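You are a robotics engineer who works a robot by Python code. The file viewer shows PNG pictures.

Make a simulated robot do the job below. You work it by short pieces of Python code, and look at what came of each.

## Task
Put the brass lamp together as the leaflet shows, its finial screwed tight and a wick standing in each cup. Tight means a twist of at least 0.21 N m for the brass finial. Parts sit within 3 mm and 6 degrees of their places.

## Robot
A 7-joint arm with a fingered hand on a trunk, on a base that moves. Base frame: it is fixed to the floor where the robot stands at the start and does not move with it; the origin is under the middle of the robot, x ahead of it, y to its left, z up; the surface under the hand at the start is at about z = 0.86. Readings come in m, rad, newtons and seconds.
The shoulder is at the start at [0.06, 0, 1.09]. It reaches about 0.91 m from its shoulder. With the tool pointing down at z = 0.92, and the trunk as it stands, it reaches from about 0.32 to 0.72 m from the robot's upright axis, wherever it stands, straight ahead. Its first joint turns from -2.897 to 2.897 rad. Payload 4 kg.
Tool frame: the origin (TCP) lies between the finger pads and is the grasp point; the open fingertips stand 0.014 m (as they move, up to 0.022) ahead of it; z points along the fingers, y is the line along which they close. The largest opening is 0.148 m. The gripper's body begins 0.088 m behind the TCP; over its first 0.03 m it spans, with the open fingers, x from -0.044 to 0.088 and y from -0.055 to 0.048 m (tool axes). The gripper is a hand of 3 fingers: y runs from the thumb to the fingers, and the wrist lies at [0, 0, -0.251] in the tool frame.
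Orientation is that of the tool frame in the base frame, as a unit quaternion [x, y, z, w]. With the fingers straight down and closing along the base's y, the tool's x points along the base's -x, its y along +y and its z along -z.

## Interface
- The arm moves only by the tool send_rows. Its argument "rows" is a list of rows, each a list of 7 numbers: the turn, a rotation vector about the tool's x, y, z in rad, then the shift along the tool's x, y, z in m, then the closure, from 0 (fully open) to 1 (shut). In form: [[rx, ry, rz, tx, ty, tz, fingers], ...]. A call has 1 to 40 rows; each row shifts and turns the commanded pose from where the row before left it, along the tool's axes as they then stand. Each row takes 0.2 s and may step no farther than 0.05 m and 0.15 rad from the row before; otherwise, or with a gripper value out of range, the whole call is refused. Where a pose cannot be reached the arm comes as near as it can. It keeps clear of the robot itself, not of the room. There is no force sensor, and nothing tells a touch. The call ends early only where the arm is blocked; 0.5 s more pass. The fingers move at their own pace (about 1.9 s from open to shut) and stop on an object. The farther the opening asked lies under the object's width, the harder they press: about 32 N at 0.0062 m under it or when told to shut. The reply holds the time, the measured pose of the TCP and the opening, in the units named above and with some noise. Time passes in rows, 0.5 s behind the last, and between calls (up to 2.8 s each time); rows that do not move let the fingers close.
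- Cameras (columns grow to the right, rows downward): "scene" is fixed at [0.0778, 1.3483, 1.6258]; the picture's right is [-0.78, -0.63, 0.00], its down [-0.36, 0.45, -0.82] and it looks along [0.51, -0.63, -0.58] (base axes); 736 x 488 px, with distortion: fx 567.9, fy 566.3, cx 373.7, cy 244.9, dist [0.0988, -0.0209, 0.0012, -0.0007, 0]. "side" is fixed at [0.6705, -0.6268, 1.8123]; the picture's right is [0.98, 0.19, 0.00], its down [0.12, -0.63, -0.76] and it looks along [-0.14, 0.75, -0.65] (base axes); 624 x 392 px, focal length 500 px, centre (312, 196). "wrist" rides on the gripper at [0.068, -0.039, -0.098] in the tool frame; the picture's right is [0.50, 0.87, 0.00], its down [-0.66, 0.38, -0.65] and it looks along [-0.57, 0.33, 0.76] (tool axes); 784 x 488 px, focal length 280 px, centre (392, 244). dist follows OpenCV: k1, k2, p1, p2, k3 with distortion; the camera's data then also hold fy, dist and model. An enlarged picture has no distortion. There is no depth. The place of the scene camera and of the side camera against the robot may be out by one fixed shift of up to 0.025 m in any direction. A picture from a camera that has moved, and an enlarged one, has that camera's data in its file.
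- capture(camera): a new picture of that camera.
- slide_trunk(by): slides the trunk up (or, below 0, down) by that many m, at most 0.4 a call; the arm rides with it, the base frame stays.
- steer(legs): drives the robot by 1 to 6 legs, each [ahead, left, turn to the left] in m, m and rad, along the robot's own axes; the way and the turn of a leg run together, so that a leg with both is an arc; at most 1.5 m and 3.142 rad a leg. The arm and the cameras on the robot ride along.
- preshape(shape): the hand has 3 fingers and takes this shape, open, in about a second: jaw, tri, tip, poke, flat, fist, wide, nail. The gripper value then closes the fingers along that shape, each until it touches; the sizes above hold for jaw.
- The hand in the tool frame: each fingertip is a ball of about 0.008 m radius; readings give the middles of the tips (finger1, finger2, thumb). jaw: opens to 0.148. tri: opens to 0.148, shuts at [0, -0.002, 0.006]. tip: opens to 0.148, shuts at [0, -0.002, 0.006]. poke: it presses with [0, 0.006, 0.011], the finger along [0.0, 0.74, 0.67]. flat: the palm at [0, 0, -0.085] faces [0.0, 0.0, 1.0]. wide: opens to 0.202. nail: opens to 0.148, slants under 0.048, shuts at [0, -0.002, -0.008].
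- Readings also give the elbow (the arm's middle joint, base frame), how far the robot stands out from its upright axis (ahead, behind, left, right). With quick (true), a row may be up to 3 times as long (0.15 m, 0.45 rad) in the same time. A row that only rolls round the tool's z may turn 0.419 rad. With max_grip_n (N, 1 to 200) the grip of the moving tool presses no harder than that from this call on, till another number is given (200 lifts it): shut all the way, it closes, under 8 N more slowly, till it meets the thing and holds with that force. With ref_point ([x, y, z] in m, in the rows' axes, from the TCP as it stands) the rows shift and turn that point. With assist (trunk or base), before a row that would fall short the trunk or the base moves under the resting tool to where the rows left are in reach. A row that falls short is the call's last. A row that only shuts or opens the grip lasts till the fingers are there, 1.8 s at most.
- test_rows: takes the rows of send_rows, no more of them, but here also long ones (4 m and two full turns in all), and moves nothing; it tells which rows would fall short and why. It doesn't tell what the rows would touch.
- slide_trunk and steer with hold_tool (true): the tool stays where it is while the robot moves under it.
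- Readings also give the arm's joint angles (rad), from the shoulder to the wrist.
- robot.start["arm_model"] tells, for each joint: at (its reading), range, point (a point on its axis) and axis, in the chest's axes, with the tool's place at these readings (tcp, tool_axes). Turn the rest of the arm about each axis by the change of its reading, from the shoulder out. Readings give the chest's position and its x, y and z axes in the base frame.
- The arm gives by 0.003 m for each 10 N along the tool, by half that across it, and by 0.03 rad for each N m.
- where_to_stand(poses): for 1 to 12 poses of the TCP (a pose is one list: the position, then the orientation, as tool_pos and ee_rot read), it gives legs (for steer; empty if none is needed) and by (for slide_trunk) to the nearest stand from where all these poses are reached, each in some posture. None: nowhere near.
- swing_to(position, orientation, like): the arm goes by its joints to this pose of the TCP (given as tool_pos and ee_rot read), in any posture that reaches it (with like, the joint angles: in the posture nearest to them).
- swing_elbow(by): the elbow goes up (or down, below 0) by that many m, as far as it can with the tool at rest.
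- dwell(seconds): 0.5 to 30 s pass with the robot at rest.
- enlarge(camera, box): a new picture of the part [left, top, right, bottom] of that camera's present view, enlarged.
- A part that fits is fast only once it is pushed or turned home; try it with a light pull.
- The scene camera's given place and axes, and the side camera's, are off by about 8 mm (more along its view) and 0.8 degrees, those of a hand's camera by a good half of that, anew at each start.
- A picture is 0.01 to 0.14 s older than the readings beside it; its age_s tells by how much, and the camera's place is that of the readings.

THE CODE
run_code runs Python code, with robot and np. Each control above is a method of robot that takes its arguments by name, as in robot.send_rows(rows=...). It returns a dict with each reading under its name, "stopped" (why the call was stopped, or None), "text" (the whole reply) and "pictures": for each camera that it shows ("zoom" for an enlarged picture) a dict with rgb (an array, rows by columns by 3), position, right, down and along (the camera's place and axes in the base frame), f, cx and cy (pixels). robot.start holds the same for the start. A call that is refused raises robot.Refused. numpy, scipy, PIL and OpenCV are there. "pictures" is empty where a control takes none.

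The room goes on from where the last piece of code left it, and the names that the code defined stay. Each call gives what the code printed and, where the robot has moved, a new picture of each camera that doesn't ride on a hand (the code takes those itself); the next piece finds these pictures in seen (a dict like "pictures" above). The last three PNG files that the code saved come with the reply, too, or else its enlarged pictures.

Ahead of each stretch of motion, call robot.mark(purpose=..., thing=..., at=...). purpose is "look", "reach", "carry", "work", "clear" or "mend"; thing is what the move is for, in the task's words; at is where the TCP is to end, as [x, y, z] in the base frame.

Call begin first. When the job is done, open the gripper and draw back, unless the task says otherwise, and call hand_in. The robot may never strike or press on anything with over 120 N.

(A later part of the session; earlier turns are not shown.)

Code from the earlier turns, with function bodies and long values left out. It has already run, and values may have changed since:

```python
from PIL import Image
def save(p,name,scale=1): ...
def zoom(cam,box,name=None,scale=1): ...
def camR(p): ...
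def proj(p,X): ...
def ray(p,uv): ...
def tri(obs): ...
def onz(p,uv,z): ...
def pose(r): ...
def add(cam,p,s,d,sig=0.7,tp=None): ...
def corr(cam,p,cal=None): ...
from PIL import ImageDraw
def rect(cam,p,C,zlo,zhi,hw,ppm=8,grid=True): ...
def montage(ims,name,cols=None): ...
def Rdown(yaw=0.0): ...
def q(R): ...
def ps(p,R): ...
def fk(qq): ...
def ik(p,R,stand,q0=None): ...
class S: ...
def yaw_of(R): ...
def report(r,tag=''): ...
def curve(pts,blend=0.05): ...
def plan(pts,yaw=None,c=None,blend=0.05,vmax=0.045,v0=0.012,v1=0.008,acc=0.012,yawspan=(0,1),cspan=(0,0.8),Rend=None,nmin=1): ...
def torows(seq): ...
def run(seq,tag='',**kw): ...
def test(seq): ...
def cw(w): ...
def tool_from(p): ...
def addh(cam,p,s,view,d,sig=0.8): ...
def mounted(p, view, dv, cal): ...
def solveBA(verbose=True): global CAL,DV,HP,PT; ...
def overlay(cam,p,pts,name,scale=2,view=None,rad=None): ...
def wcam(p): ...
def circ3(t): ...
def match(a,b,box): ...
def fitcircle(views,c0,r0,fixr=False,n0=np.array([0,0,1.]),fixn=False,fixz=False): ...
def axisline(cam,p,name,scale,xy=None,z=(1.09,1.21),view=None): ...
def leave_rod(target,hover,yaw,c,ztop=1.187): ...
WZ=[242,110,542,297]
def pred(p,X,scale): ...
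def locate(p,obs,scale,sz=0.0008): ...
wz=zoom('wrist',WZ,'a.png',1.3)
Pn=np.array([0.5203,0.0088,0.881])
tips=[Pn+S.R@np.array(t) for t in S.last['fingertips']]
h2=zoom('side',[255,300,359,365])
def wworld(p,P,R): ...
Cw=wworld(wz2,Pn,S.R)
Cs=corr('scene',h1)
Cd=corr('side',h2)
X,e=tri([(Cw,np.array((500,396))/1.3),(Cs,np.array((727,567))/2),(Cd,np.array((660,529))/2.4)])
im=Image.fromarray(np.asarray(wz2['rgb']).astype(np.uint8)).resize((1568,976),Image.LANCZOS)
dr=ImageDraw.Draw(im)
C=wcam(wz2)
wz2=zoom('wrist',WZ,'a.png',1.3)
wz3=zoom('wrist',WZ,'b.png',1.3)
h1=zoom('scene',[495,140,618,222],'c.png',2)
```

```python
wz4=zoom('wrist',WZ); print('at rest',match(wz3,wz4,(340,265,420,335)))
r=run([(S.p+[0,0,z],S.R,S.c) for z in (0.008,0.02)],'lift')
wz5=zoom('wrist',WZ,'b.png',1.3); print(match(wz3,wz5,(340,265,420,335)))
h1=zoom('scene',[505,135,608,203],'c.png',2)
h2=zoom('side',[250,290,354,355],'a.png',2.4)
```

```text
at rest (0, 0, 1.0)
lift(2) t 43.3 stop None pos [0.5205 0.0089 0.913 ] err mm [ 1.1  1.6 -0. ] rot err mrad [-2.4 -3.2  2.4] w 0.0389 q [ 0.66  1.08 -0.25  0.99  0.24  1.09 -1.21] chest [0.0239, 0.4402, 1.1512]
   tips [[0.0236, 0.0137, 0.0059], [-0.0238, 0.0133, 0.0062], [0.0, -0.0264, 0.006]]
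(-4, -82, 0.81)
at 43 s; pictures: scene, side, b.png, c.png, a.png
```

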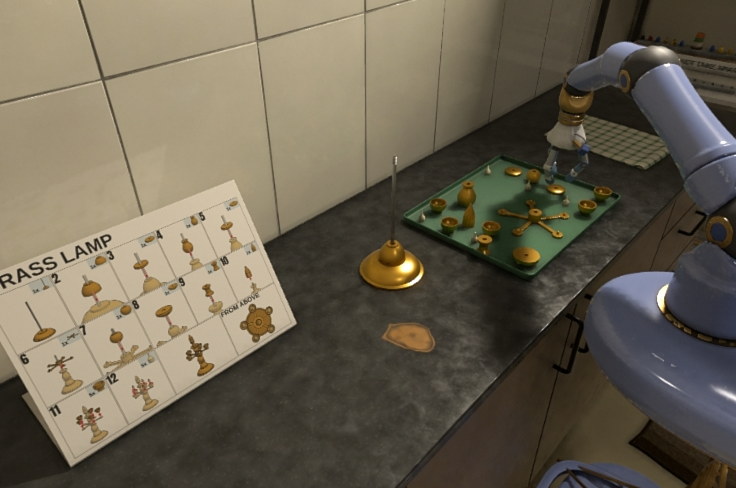

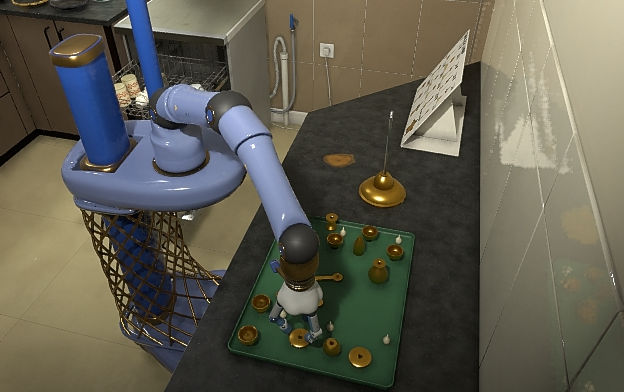

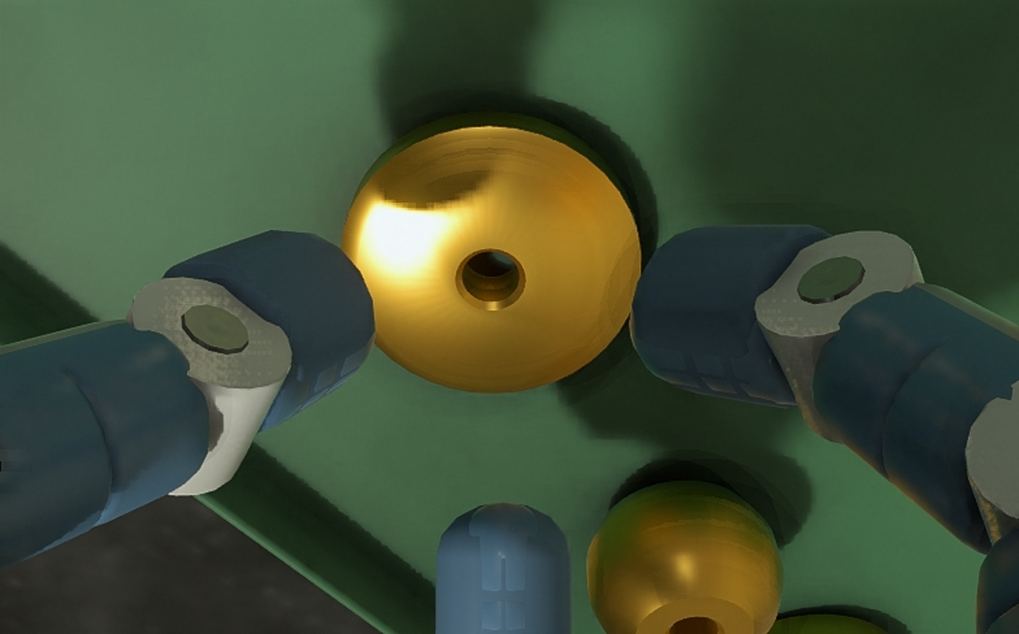

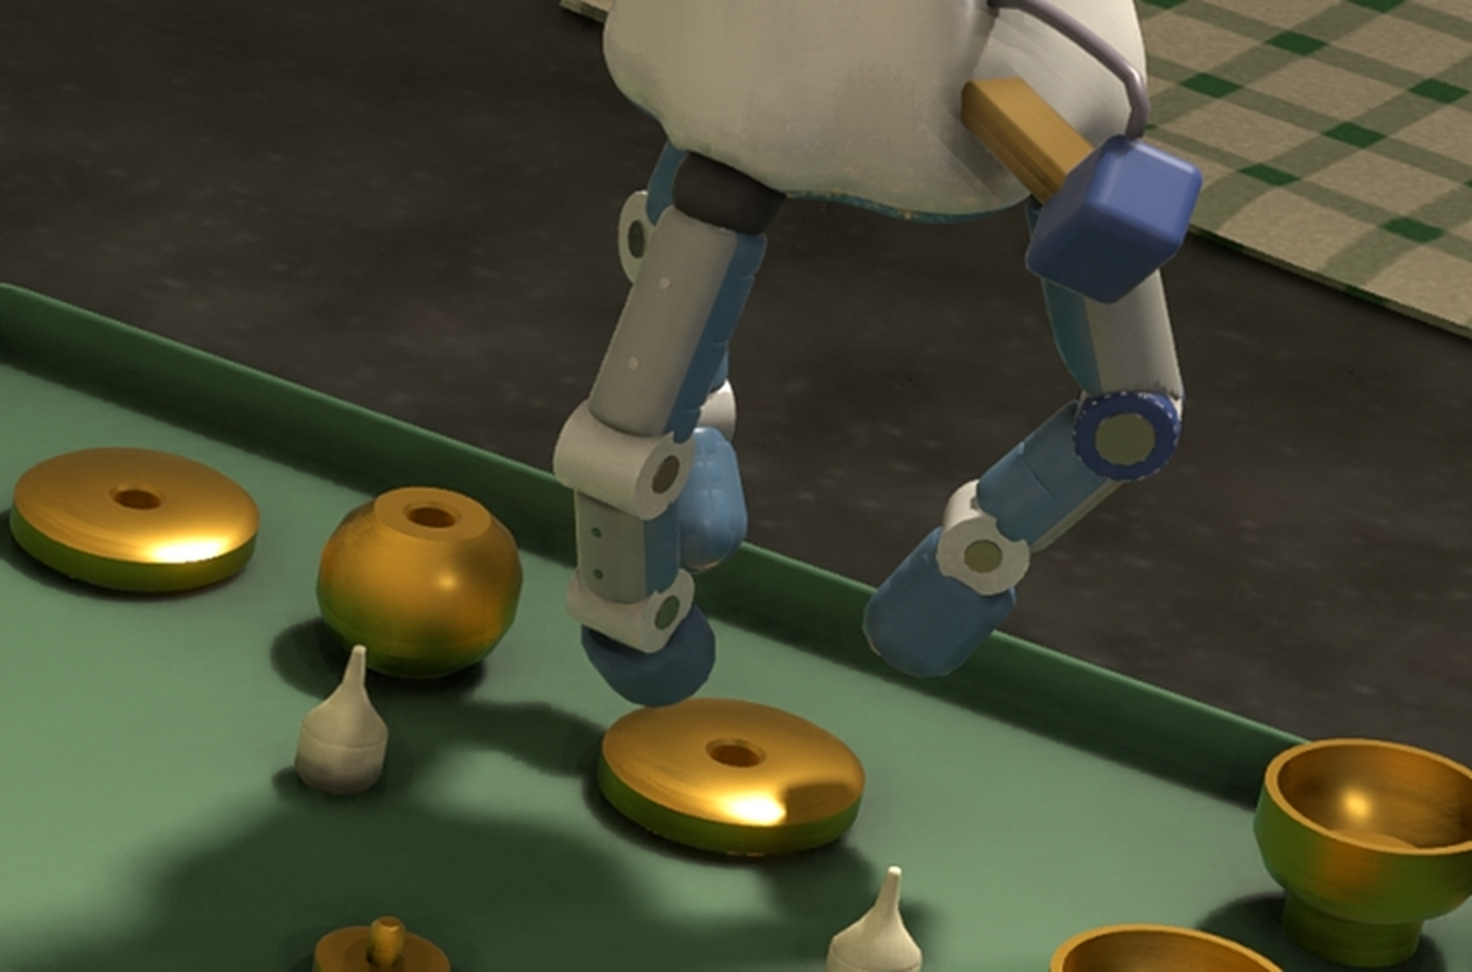

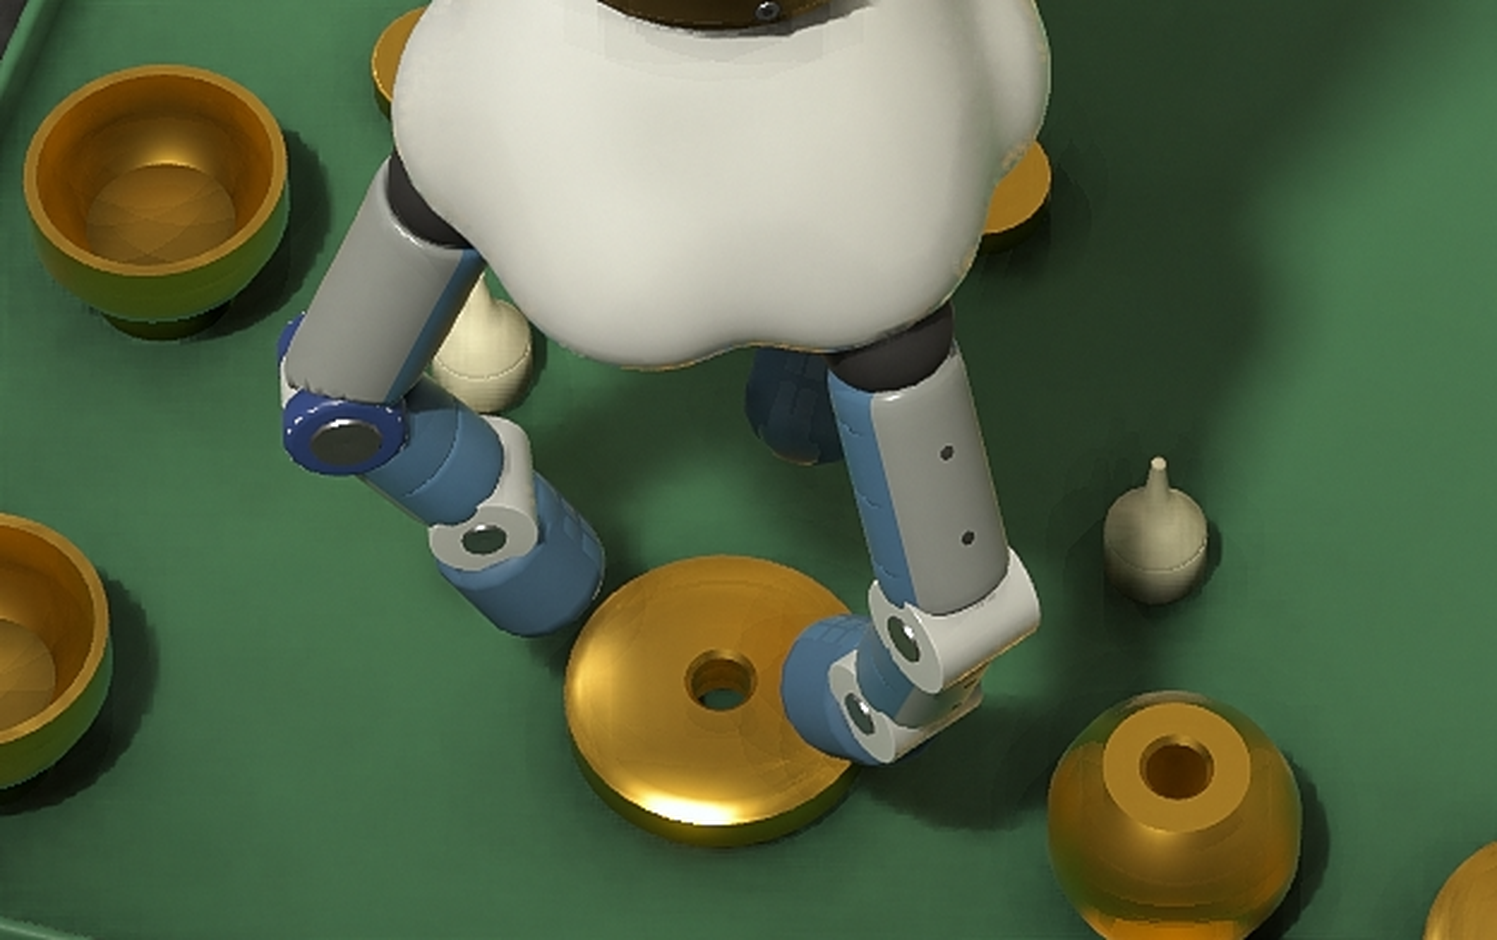

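```python
robot.mark(purpose='mend',thing='ring (step 3)',at=[0.519,0.008,0.875])
RB,e=tri([(corr('scene',h1),np.array((735,752))/2),(corr('side',h2),np.array((721,680))/2.4)]); print(RB,e)
r=robot.preshape(shape='nail'); S.c=0; report(r,'nail')
r=run([(S.p+[0,0,-0.003],S.R,cw(0.056))]*2+[(S.p+[0,0,-0.006],S.R,cw(0.056))]*1,'narrow',max_grip_n=5)
wz5=zoom('wrist',WZ,'b.png',1.3)
h1=zoom('scene',[505,135,608,203],'c.png',2)
h2=zoom('side',[250,290,354,355],'a.png',2.4)
```

```text
[0.51934123 0.00619003 0.87715479] [np.float64(2.9894937734749463e-06), np.float64(2.9894937732516197e-06)]
nail t 44.2 stop None pos [0.5205 0.009  0.9126] err mm [ 1.1  1.7 -0.4] rot err mrad [-2.4 -3.2  2.4] w 0.1396 q [ 0.67  1.08 -0.25  0.99  0.24  1.09 -1.21] chest [0.0239, 0.4402, 1.1512]
   tips [[0.0704, 0.0417, 0.0068], [-0.0696, 0.0408, 0.0058], [-0.0001, -0.0815, 0.0059]]
narrow(3) t 45.4 stop None pos [0.5217 0.0078 0.9069] err mm [ 2.3  0.5 -0.1] rot err mrad [-2.4 -3.2  2.4] w 0.0984 q [ 0.67  1.09 -0.24  0.99  0.25  1.08 -1.21] chest [0.0239, 0.4402, 1.1512]
   tips [[0.0446, 0.025, 0.0056], [-0.0432, 0.0254, 0.006], [0.0005, -0.0591, 0.0059]]
at 46 s; pictures: scene, side, b.png, c.png, a.png
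```

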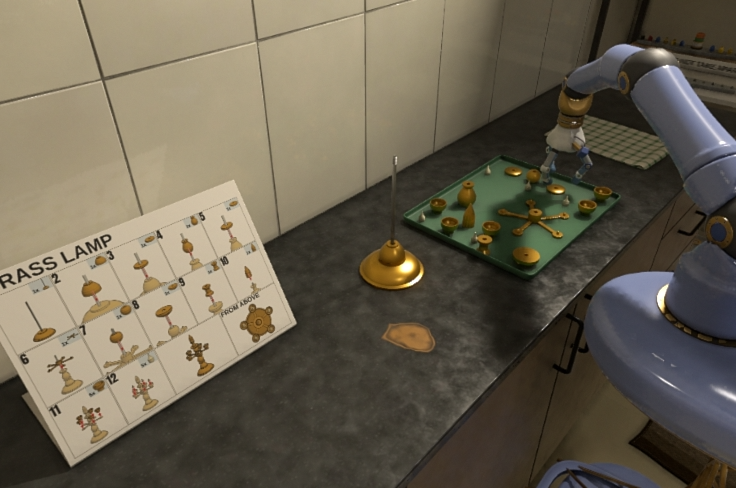

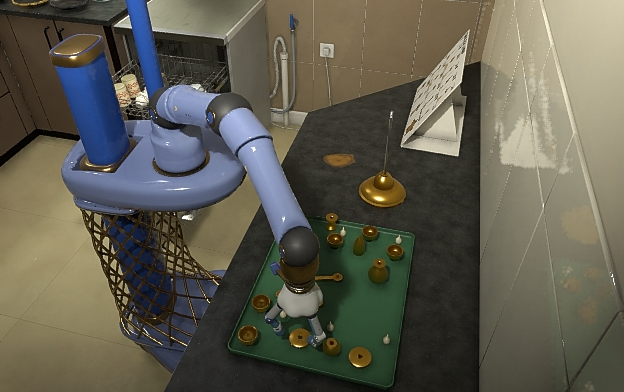

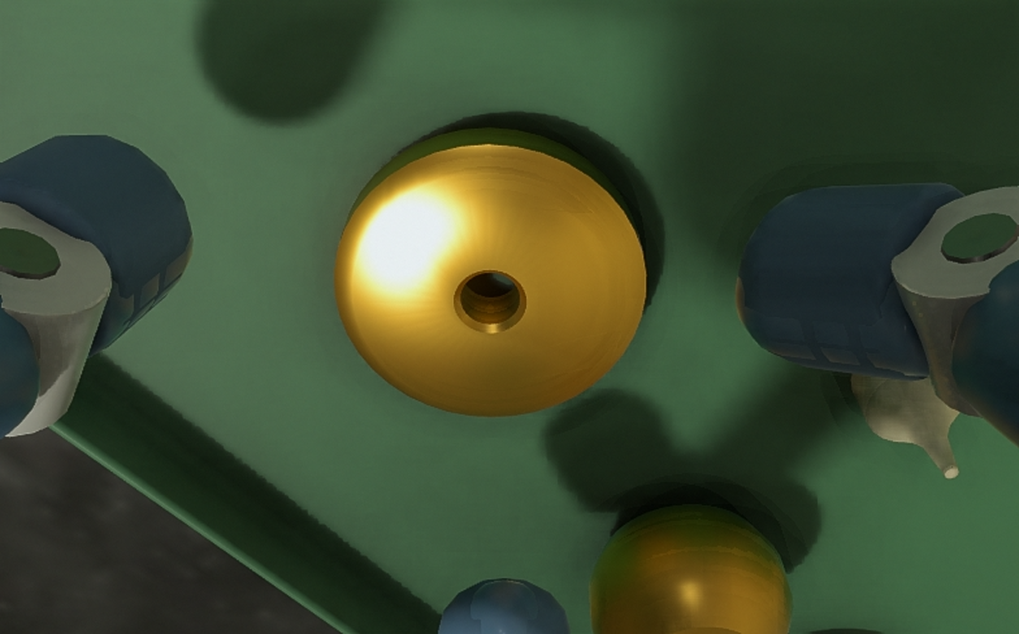

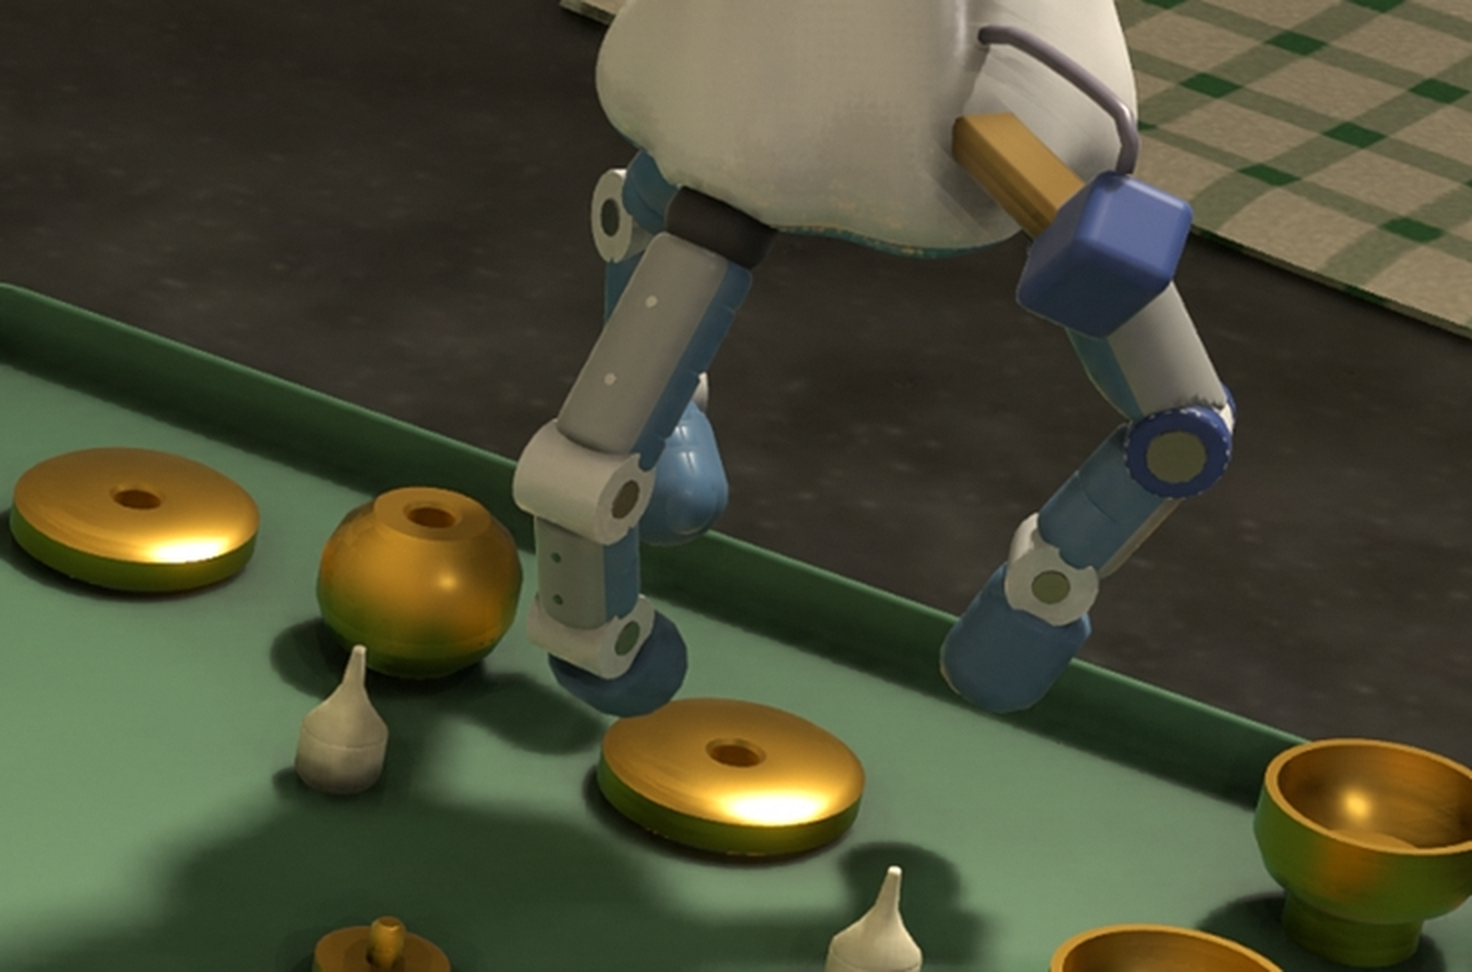

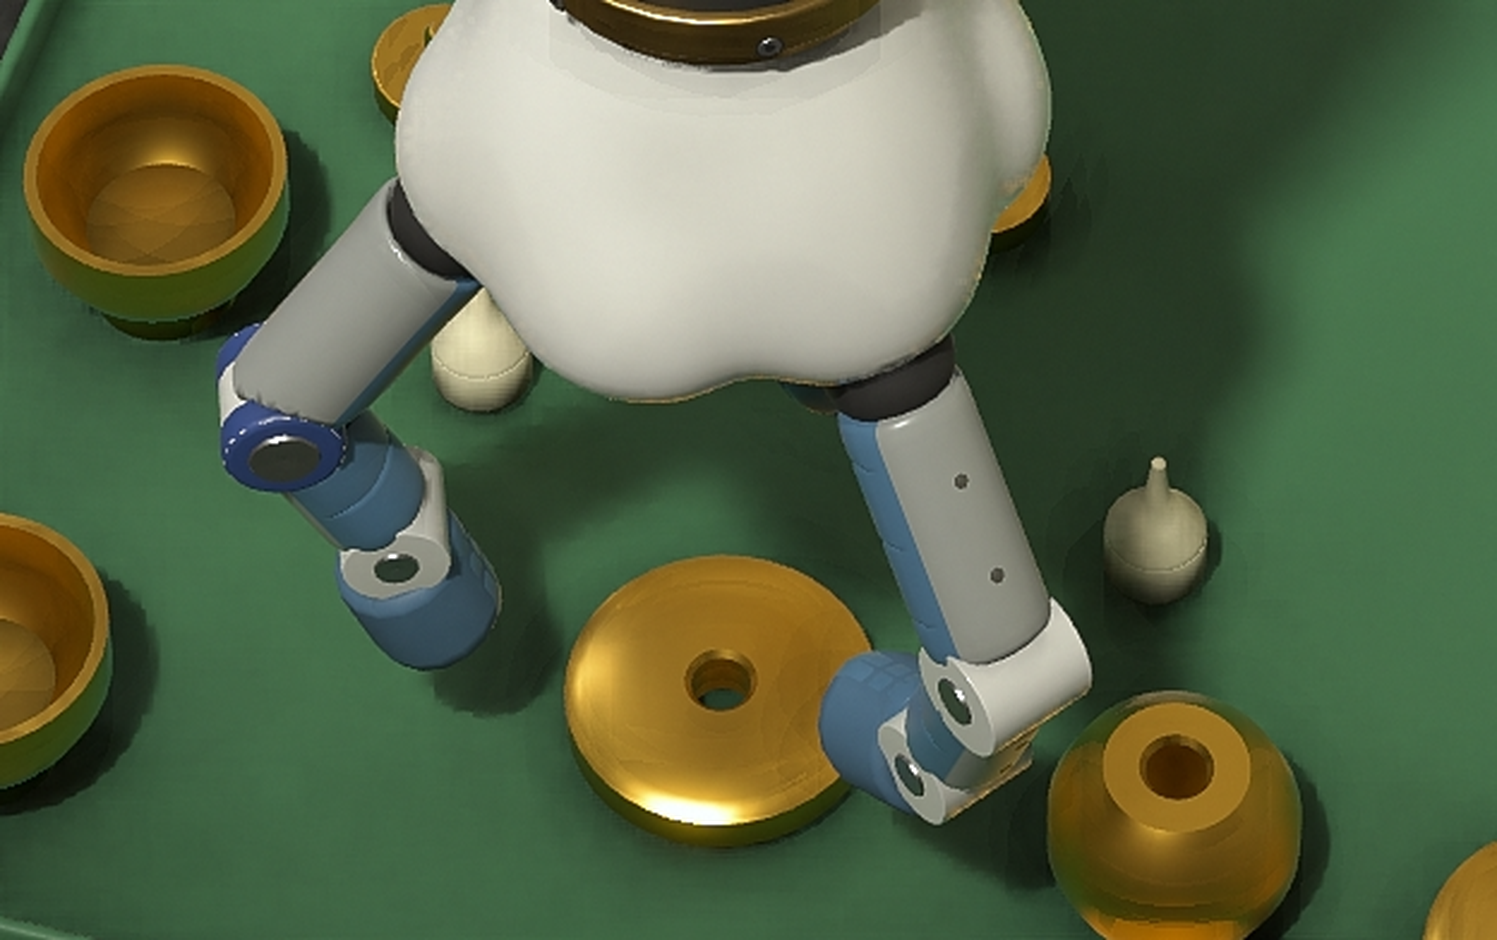

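```python
off=np.array([0.0018,0.0008,-0.0006])
r=run(plan([np.array([RB[0],RB[1],0.893])-off],vmax=0.005,v0=0.005,v1=0.003,acc=0.003),'down')
wz5=zoom('wrist',WZ,'b.png',1.3)
h1=zoom('scene',[505,135,608,203],'c.png',2)
```

```text
down(3) t 47.0 stop None pos [0.5209 0.0053 0.8931] err mm [ 3.4 -0.1 -0.5] rot err mrad [-2.4 -3.2  2.4] w 0.0563 q [ 0.67  1.12 -0.24  0.98  0.25  1.06 -1.22] chest [0.0239, 0.4401, 1.1512]
   tips [[0.0313, 0.0183, -0.0035], [-0.0305, 0.018, -0.0033], [-0.0007, -0.0359, -0.0033]]
at 47 s; pictures: scene, side, b.png, c.png
```

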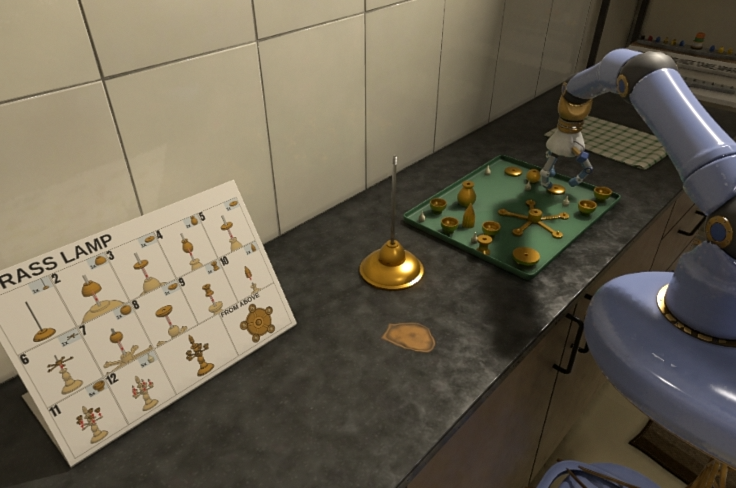

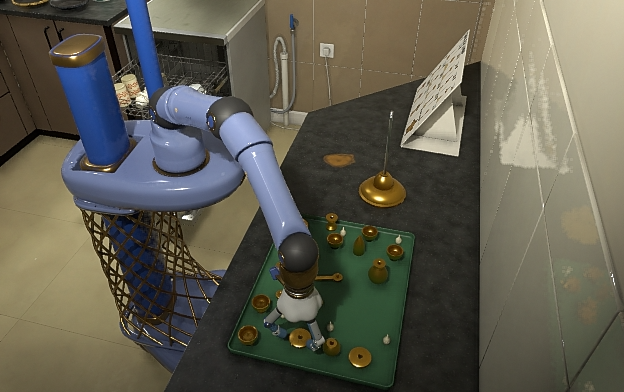

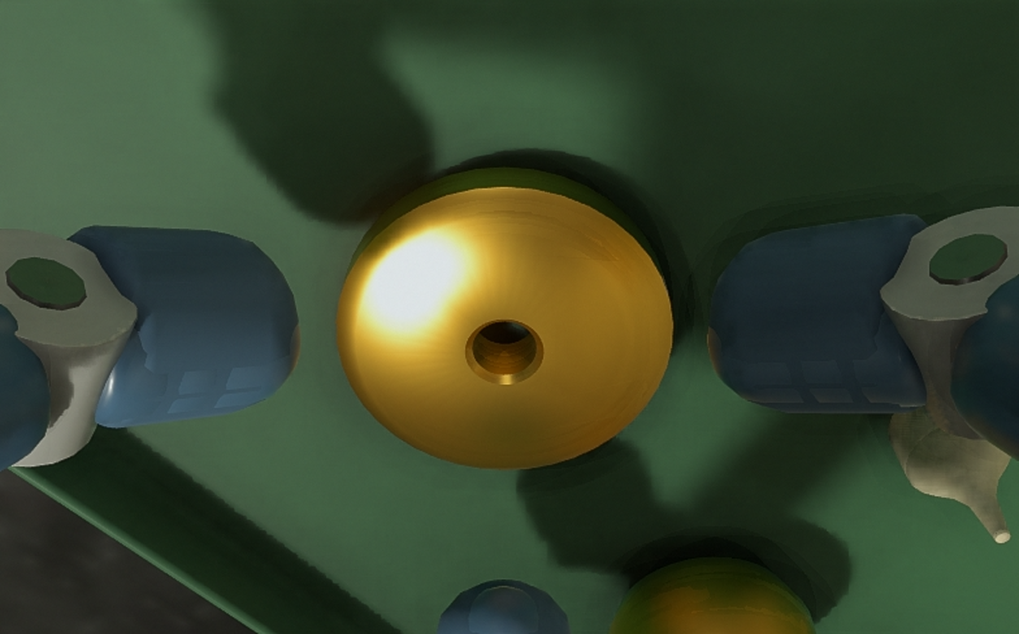

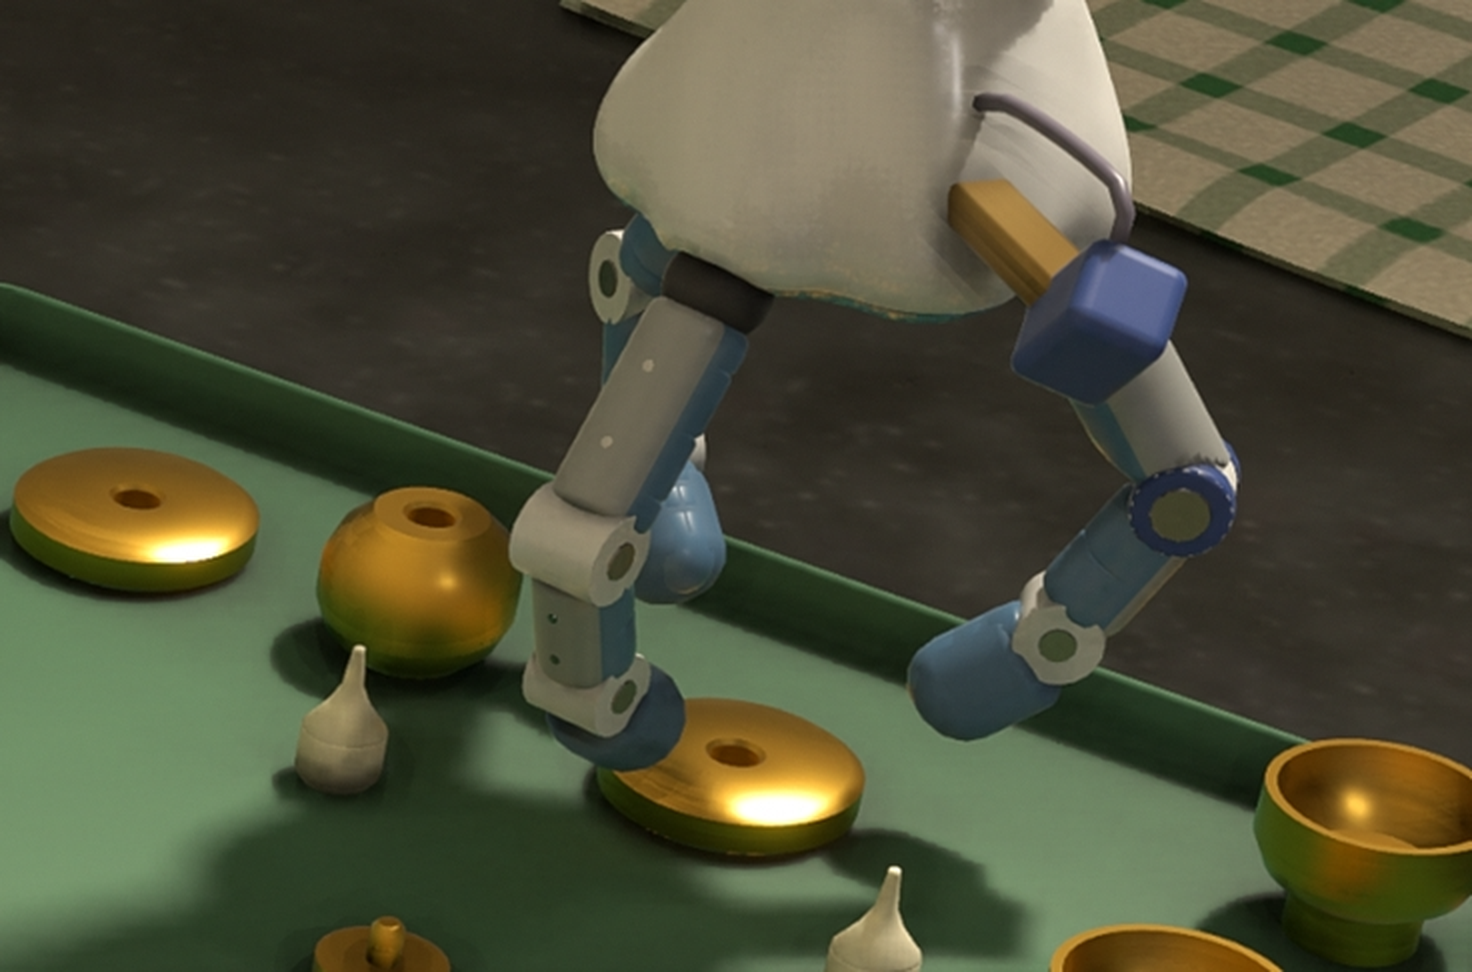

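```python
off=locate(wz5,[(RB,(505,352)),(PT['wickD'],(1001,537))],1.3)
tg=np.array([RB[0],RB[1],0.8662])-off
seq=plan([tg],c=cw(0.0515),vmax=0.006,v0=0.005,v1=0.002,acc=0.002,cspan=(0,0.1))
r=run(seq,'down')
wz5=zoom('wrist',WZ,'b.png',1.3)
h1=zoom('scene',[505,140,608,208],'c.png',2)
h2=zoom('side',[250,295,354,360],'a.png',2.4)
```

```text
tool [0.5193 0.0058 0.8934] actual-cmd mm [ 1.8  0.4 -0.2] prior [ 1.6  0.1 -0.7] res [-0.3  0.3  0.3 -0.2]
down(6) t 48.4 stop None pos [0.5191 0.0077 0.8654] err mm [ 1.5  1.9 -1. ] rot err mrad [-2.4 -3.2  2.4] w 0.0507 q [ 0.68  1.16 -0.23  0.98  0.25  1.02 -1.22] chest [0.0237, 0.4404, 1.1513]
   tips [[0.0286, 0.0172, -0.0064], [-0.0293, 0.0174, -0.0062], [-0.0005, -0.0328, -0.006]]
at 48 s; pictures: scene, side, b.png, c.png, a.png
```

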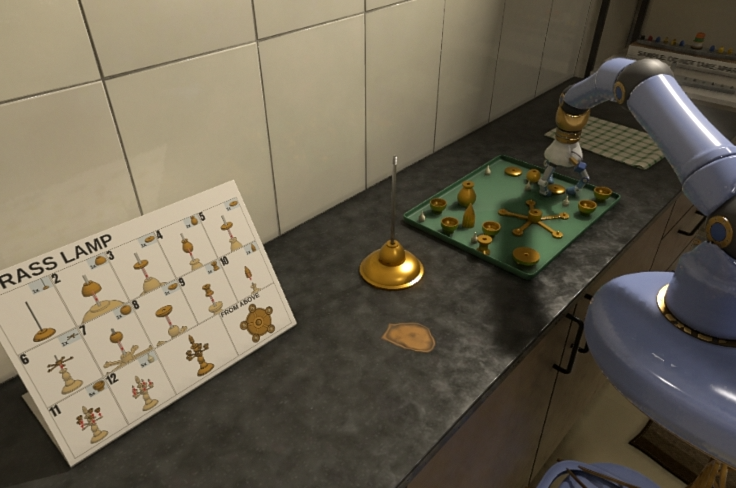

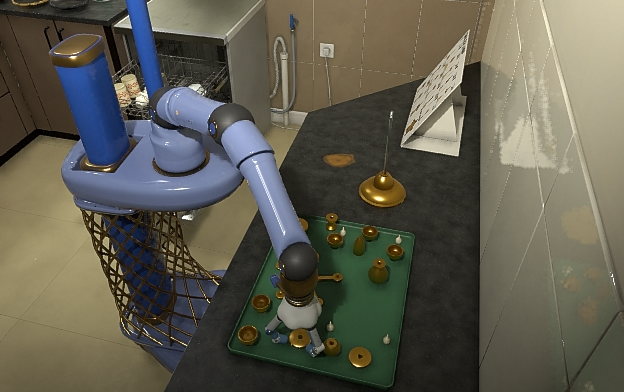

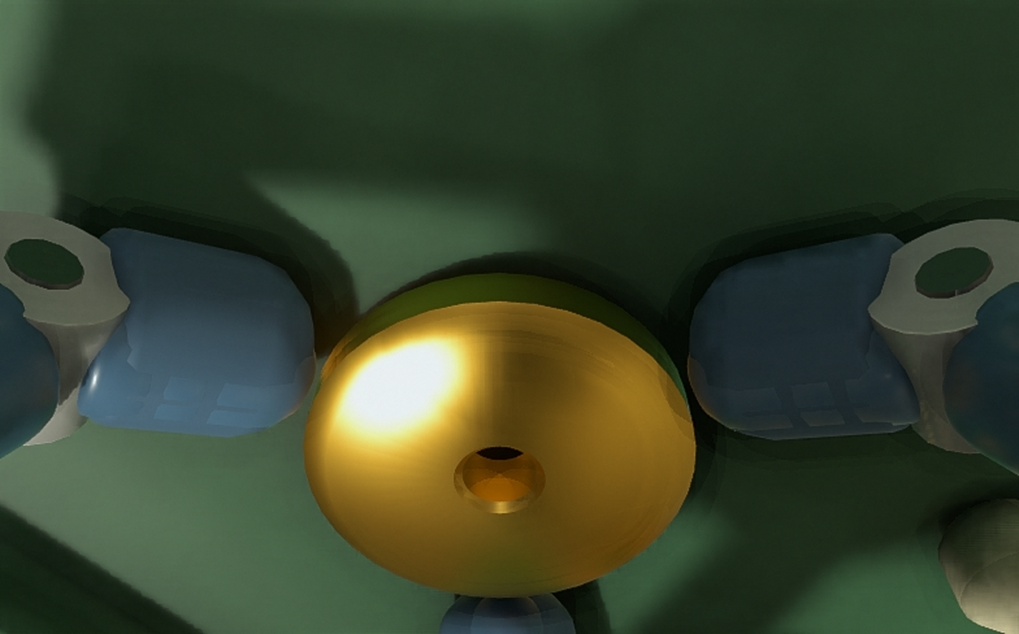

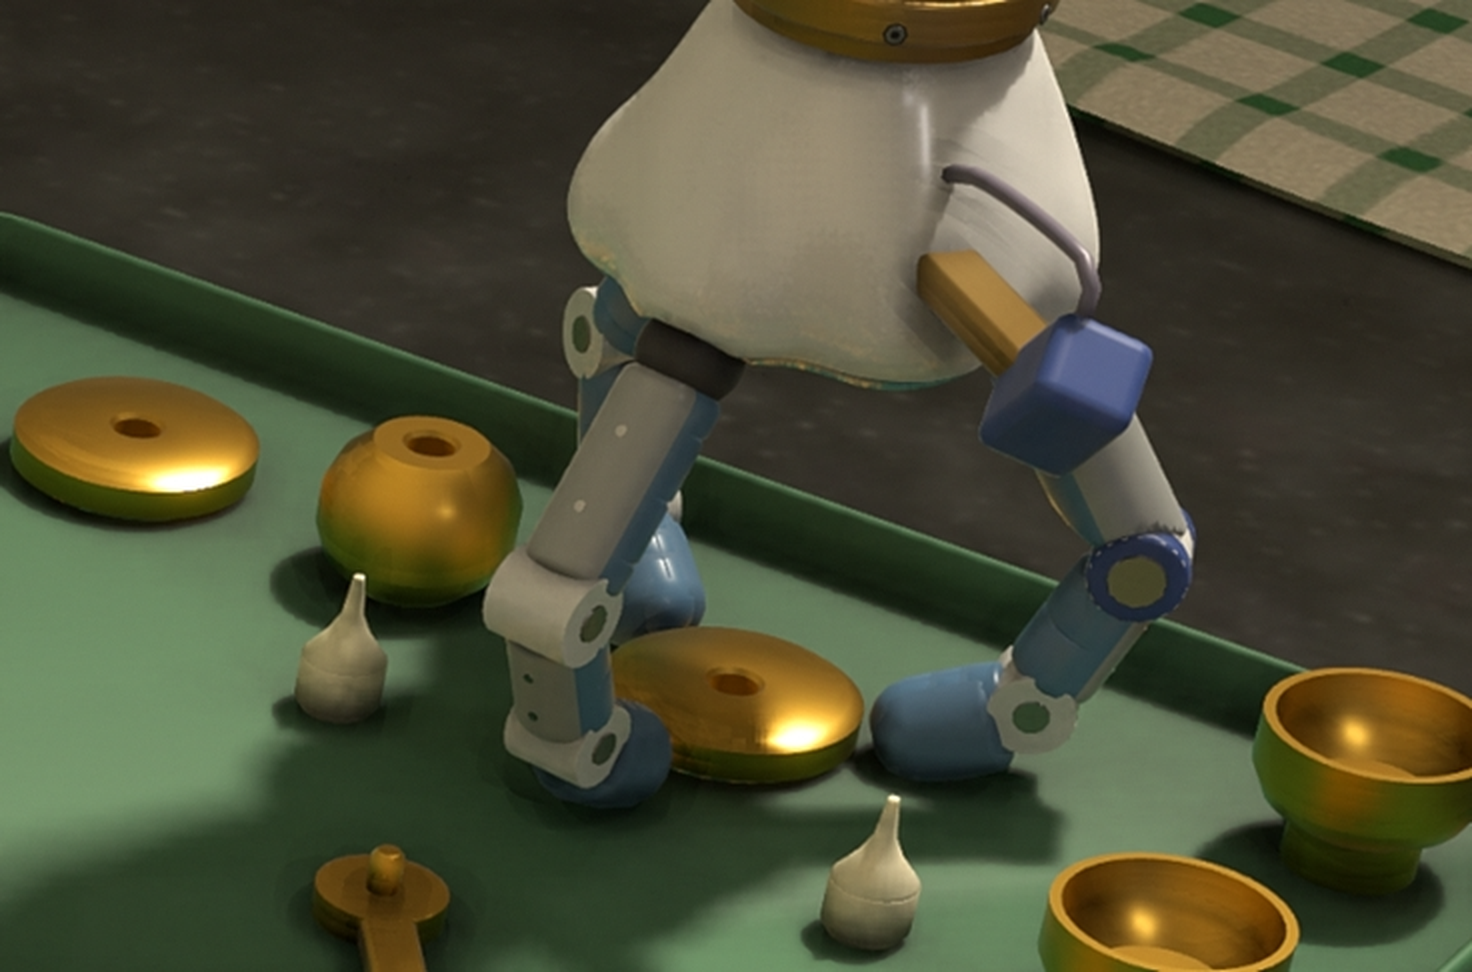

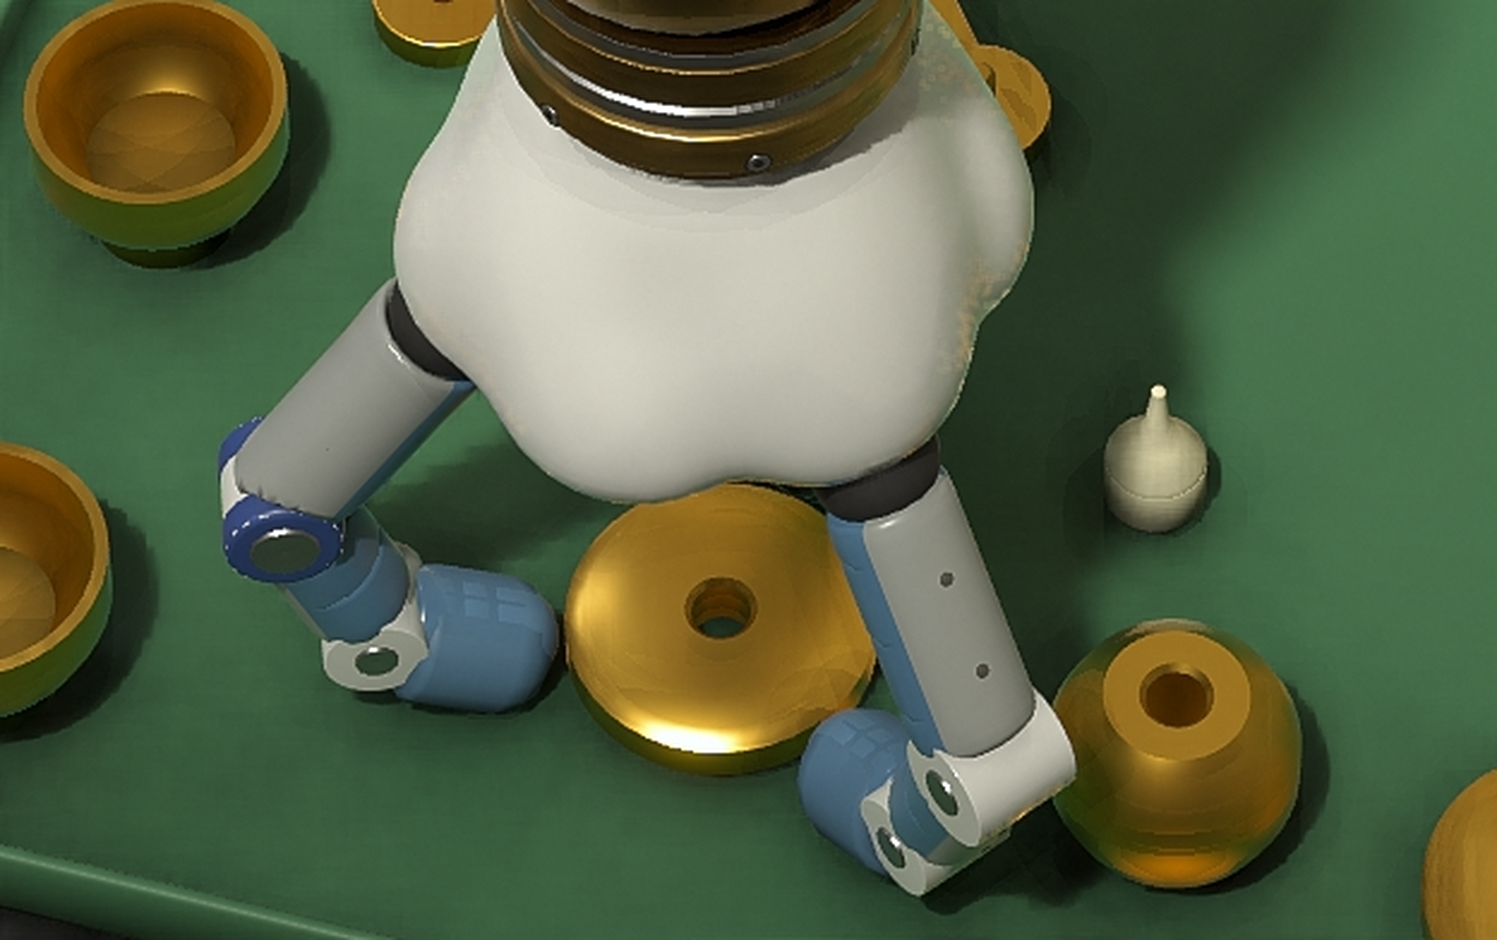

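```python
p0=S.p.copy()
r=run([(p0-[0,0,0.001],S.R,cw(0.040)),(p0-[0,0,0.0018],S.R,cw(0.040)),(p0-[0,0,0.0018],S.R,cw(0.040))],'close',max_grip_n=6)
wz2=zoom('wrist',WZ,'a.png',1.3)
robot.mark(purpose='carry',thing='ring (step 3)',at=[0.653,0.556,1.068])
r=run([(S.p+[0,0,z],S.R,S.c) for z in (0.004,0.012,0.020)],'lift')
wz3=zoom('wrist',WZ,'b.png',1.3)
h1=zoom('scene',[505,140,608,208],'c.png',2)
print(match(wz2,wz3,(340,330,430,410)))
```

```text
close(3) t 49.5 stop None pos [0.5203 0.0073 0.8647] err mm [2.7 1.5 0.1] rot err mrad [-2.4 -3.2  2.4] w 0.0418 q [ 0.68  1.16 -0.23  0.98  0.25  1.02 -1.22] chest [0.0239, 0.4401, 1.1511]
   tips [[0.0251, 0.0143, -0.0087], [-0.0254, 0.0134, -0.0084], [0.0003, -0.0294, -0.0087]]
lift(3) t 50.5 stop None pos [0.5192 0.0078 0.8837] err mm [ 1.6  2.  -0.9] rot err mrad [-2.4 -3.2  2.4] w 0.0417 q [ 0.67  1.12 -0.23  1.    0.24  1.04 -1.22] chest [0.024, 0.4402, 1.1512]
   tips [[0.0249, 0.0136, -0.0079], [-0.0251, 0.0145, -0.0079], [0.0003, -0.0294, -0.0087]]
(-4, 7, 0.82)
at 51 s; pictures: scene, side, a.png, b.png, c.png
```

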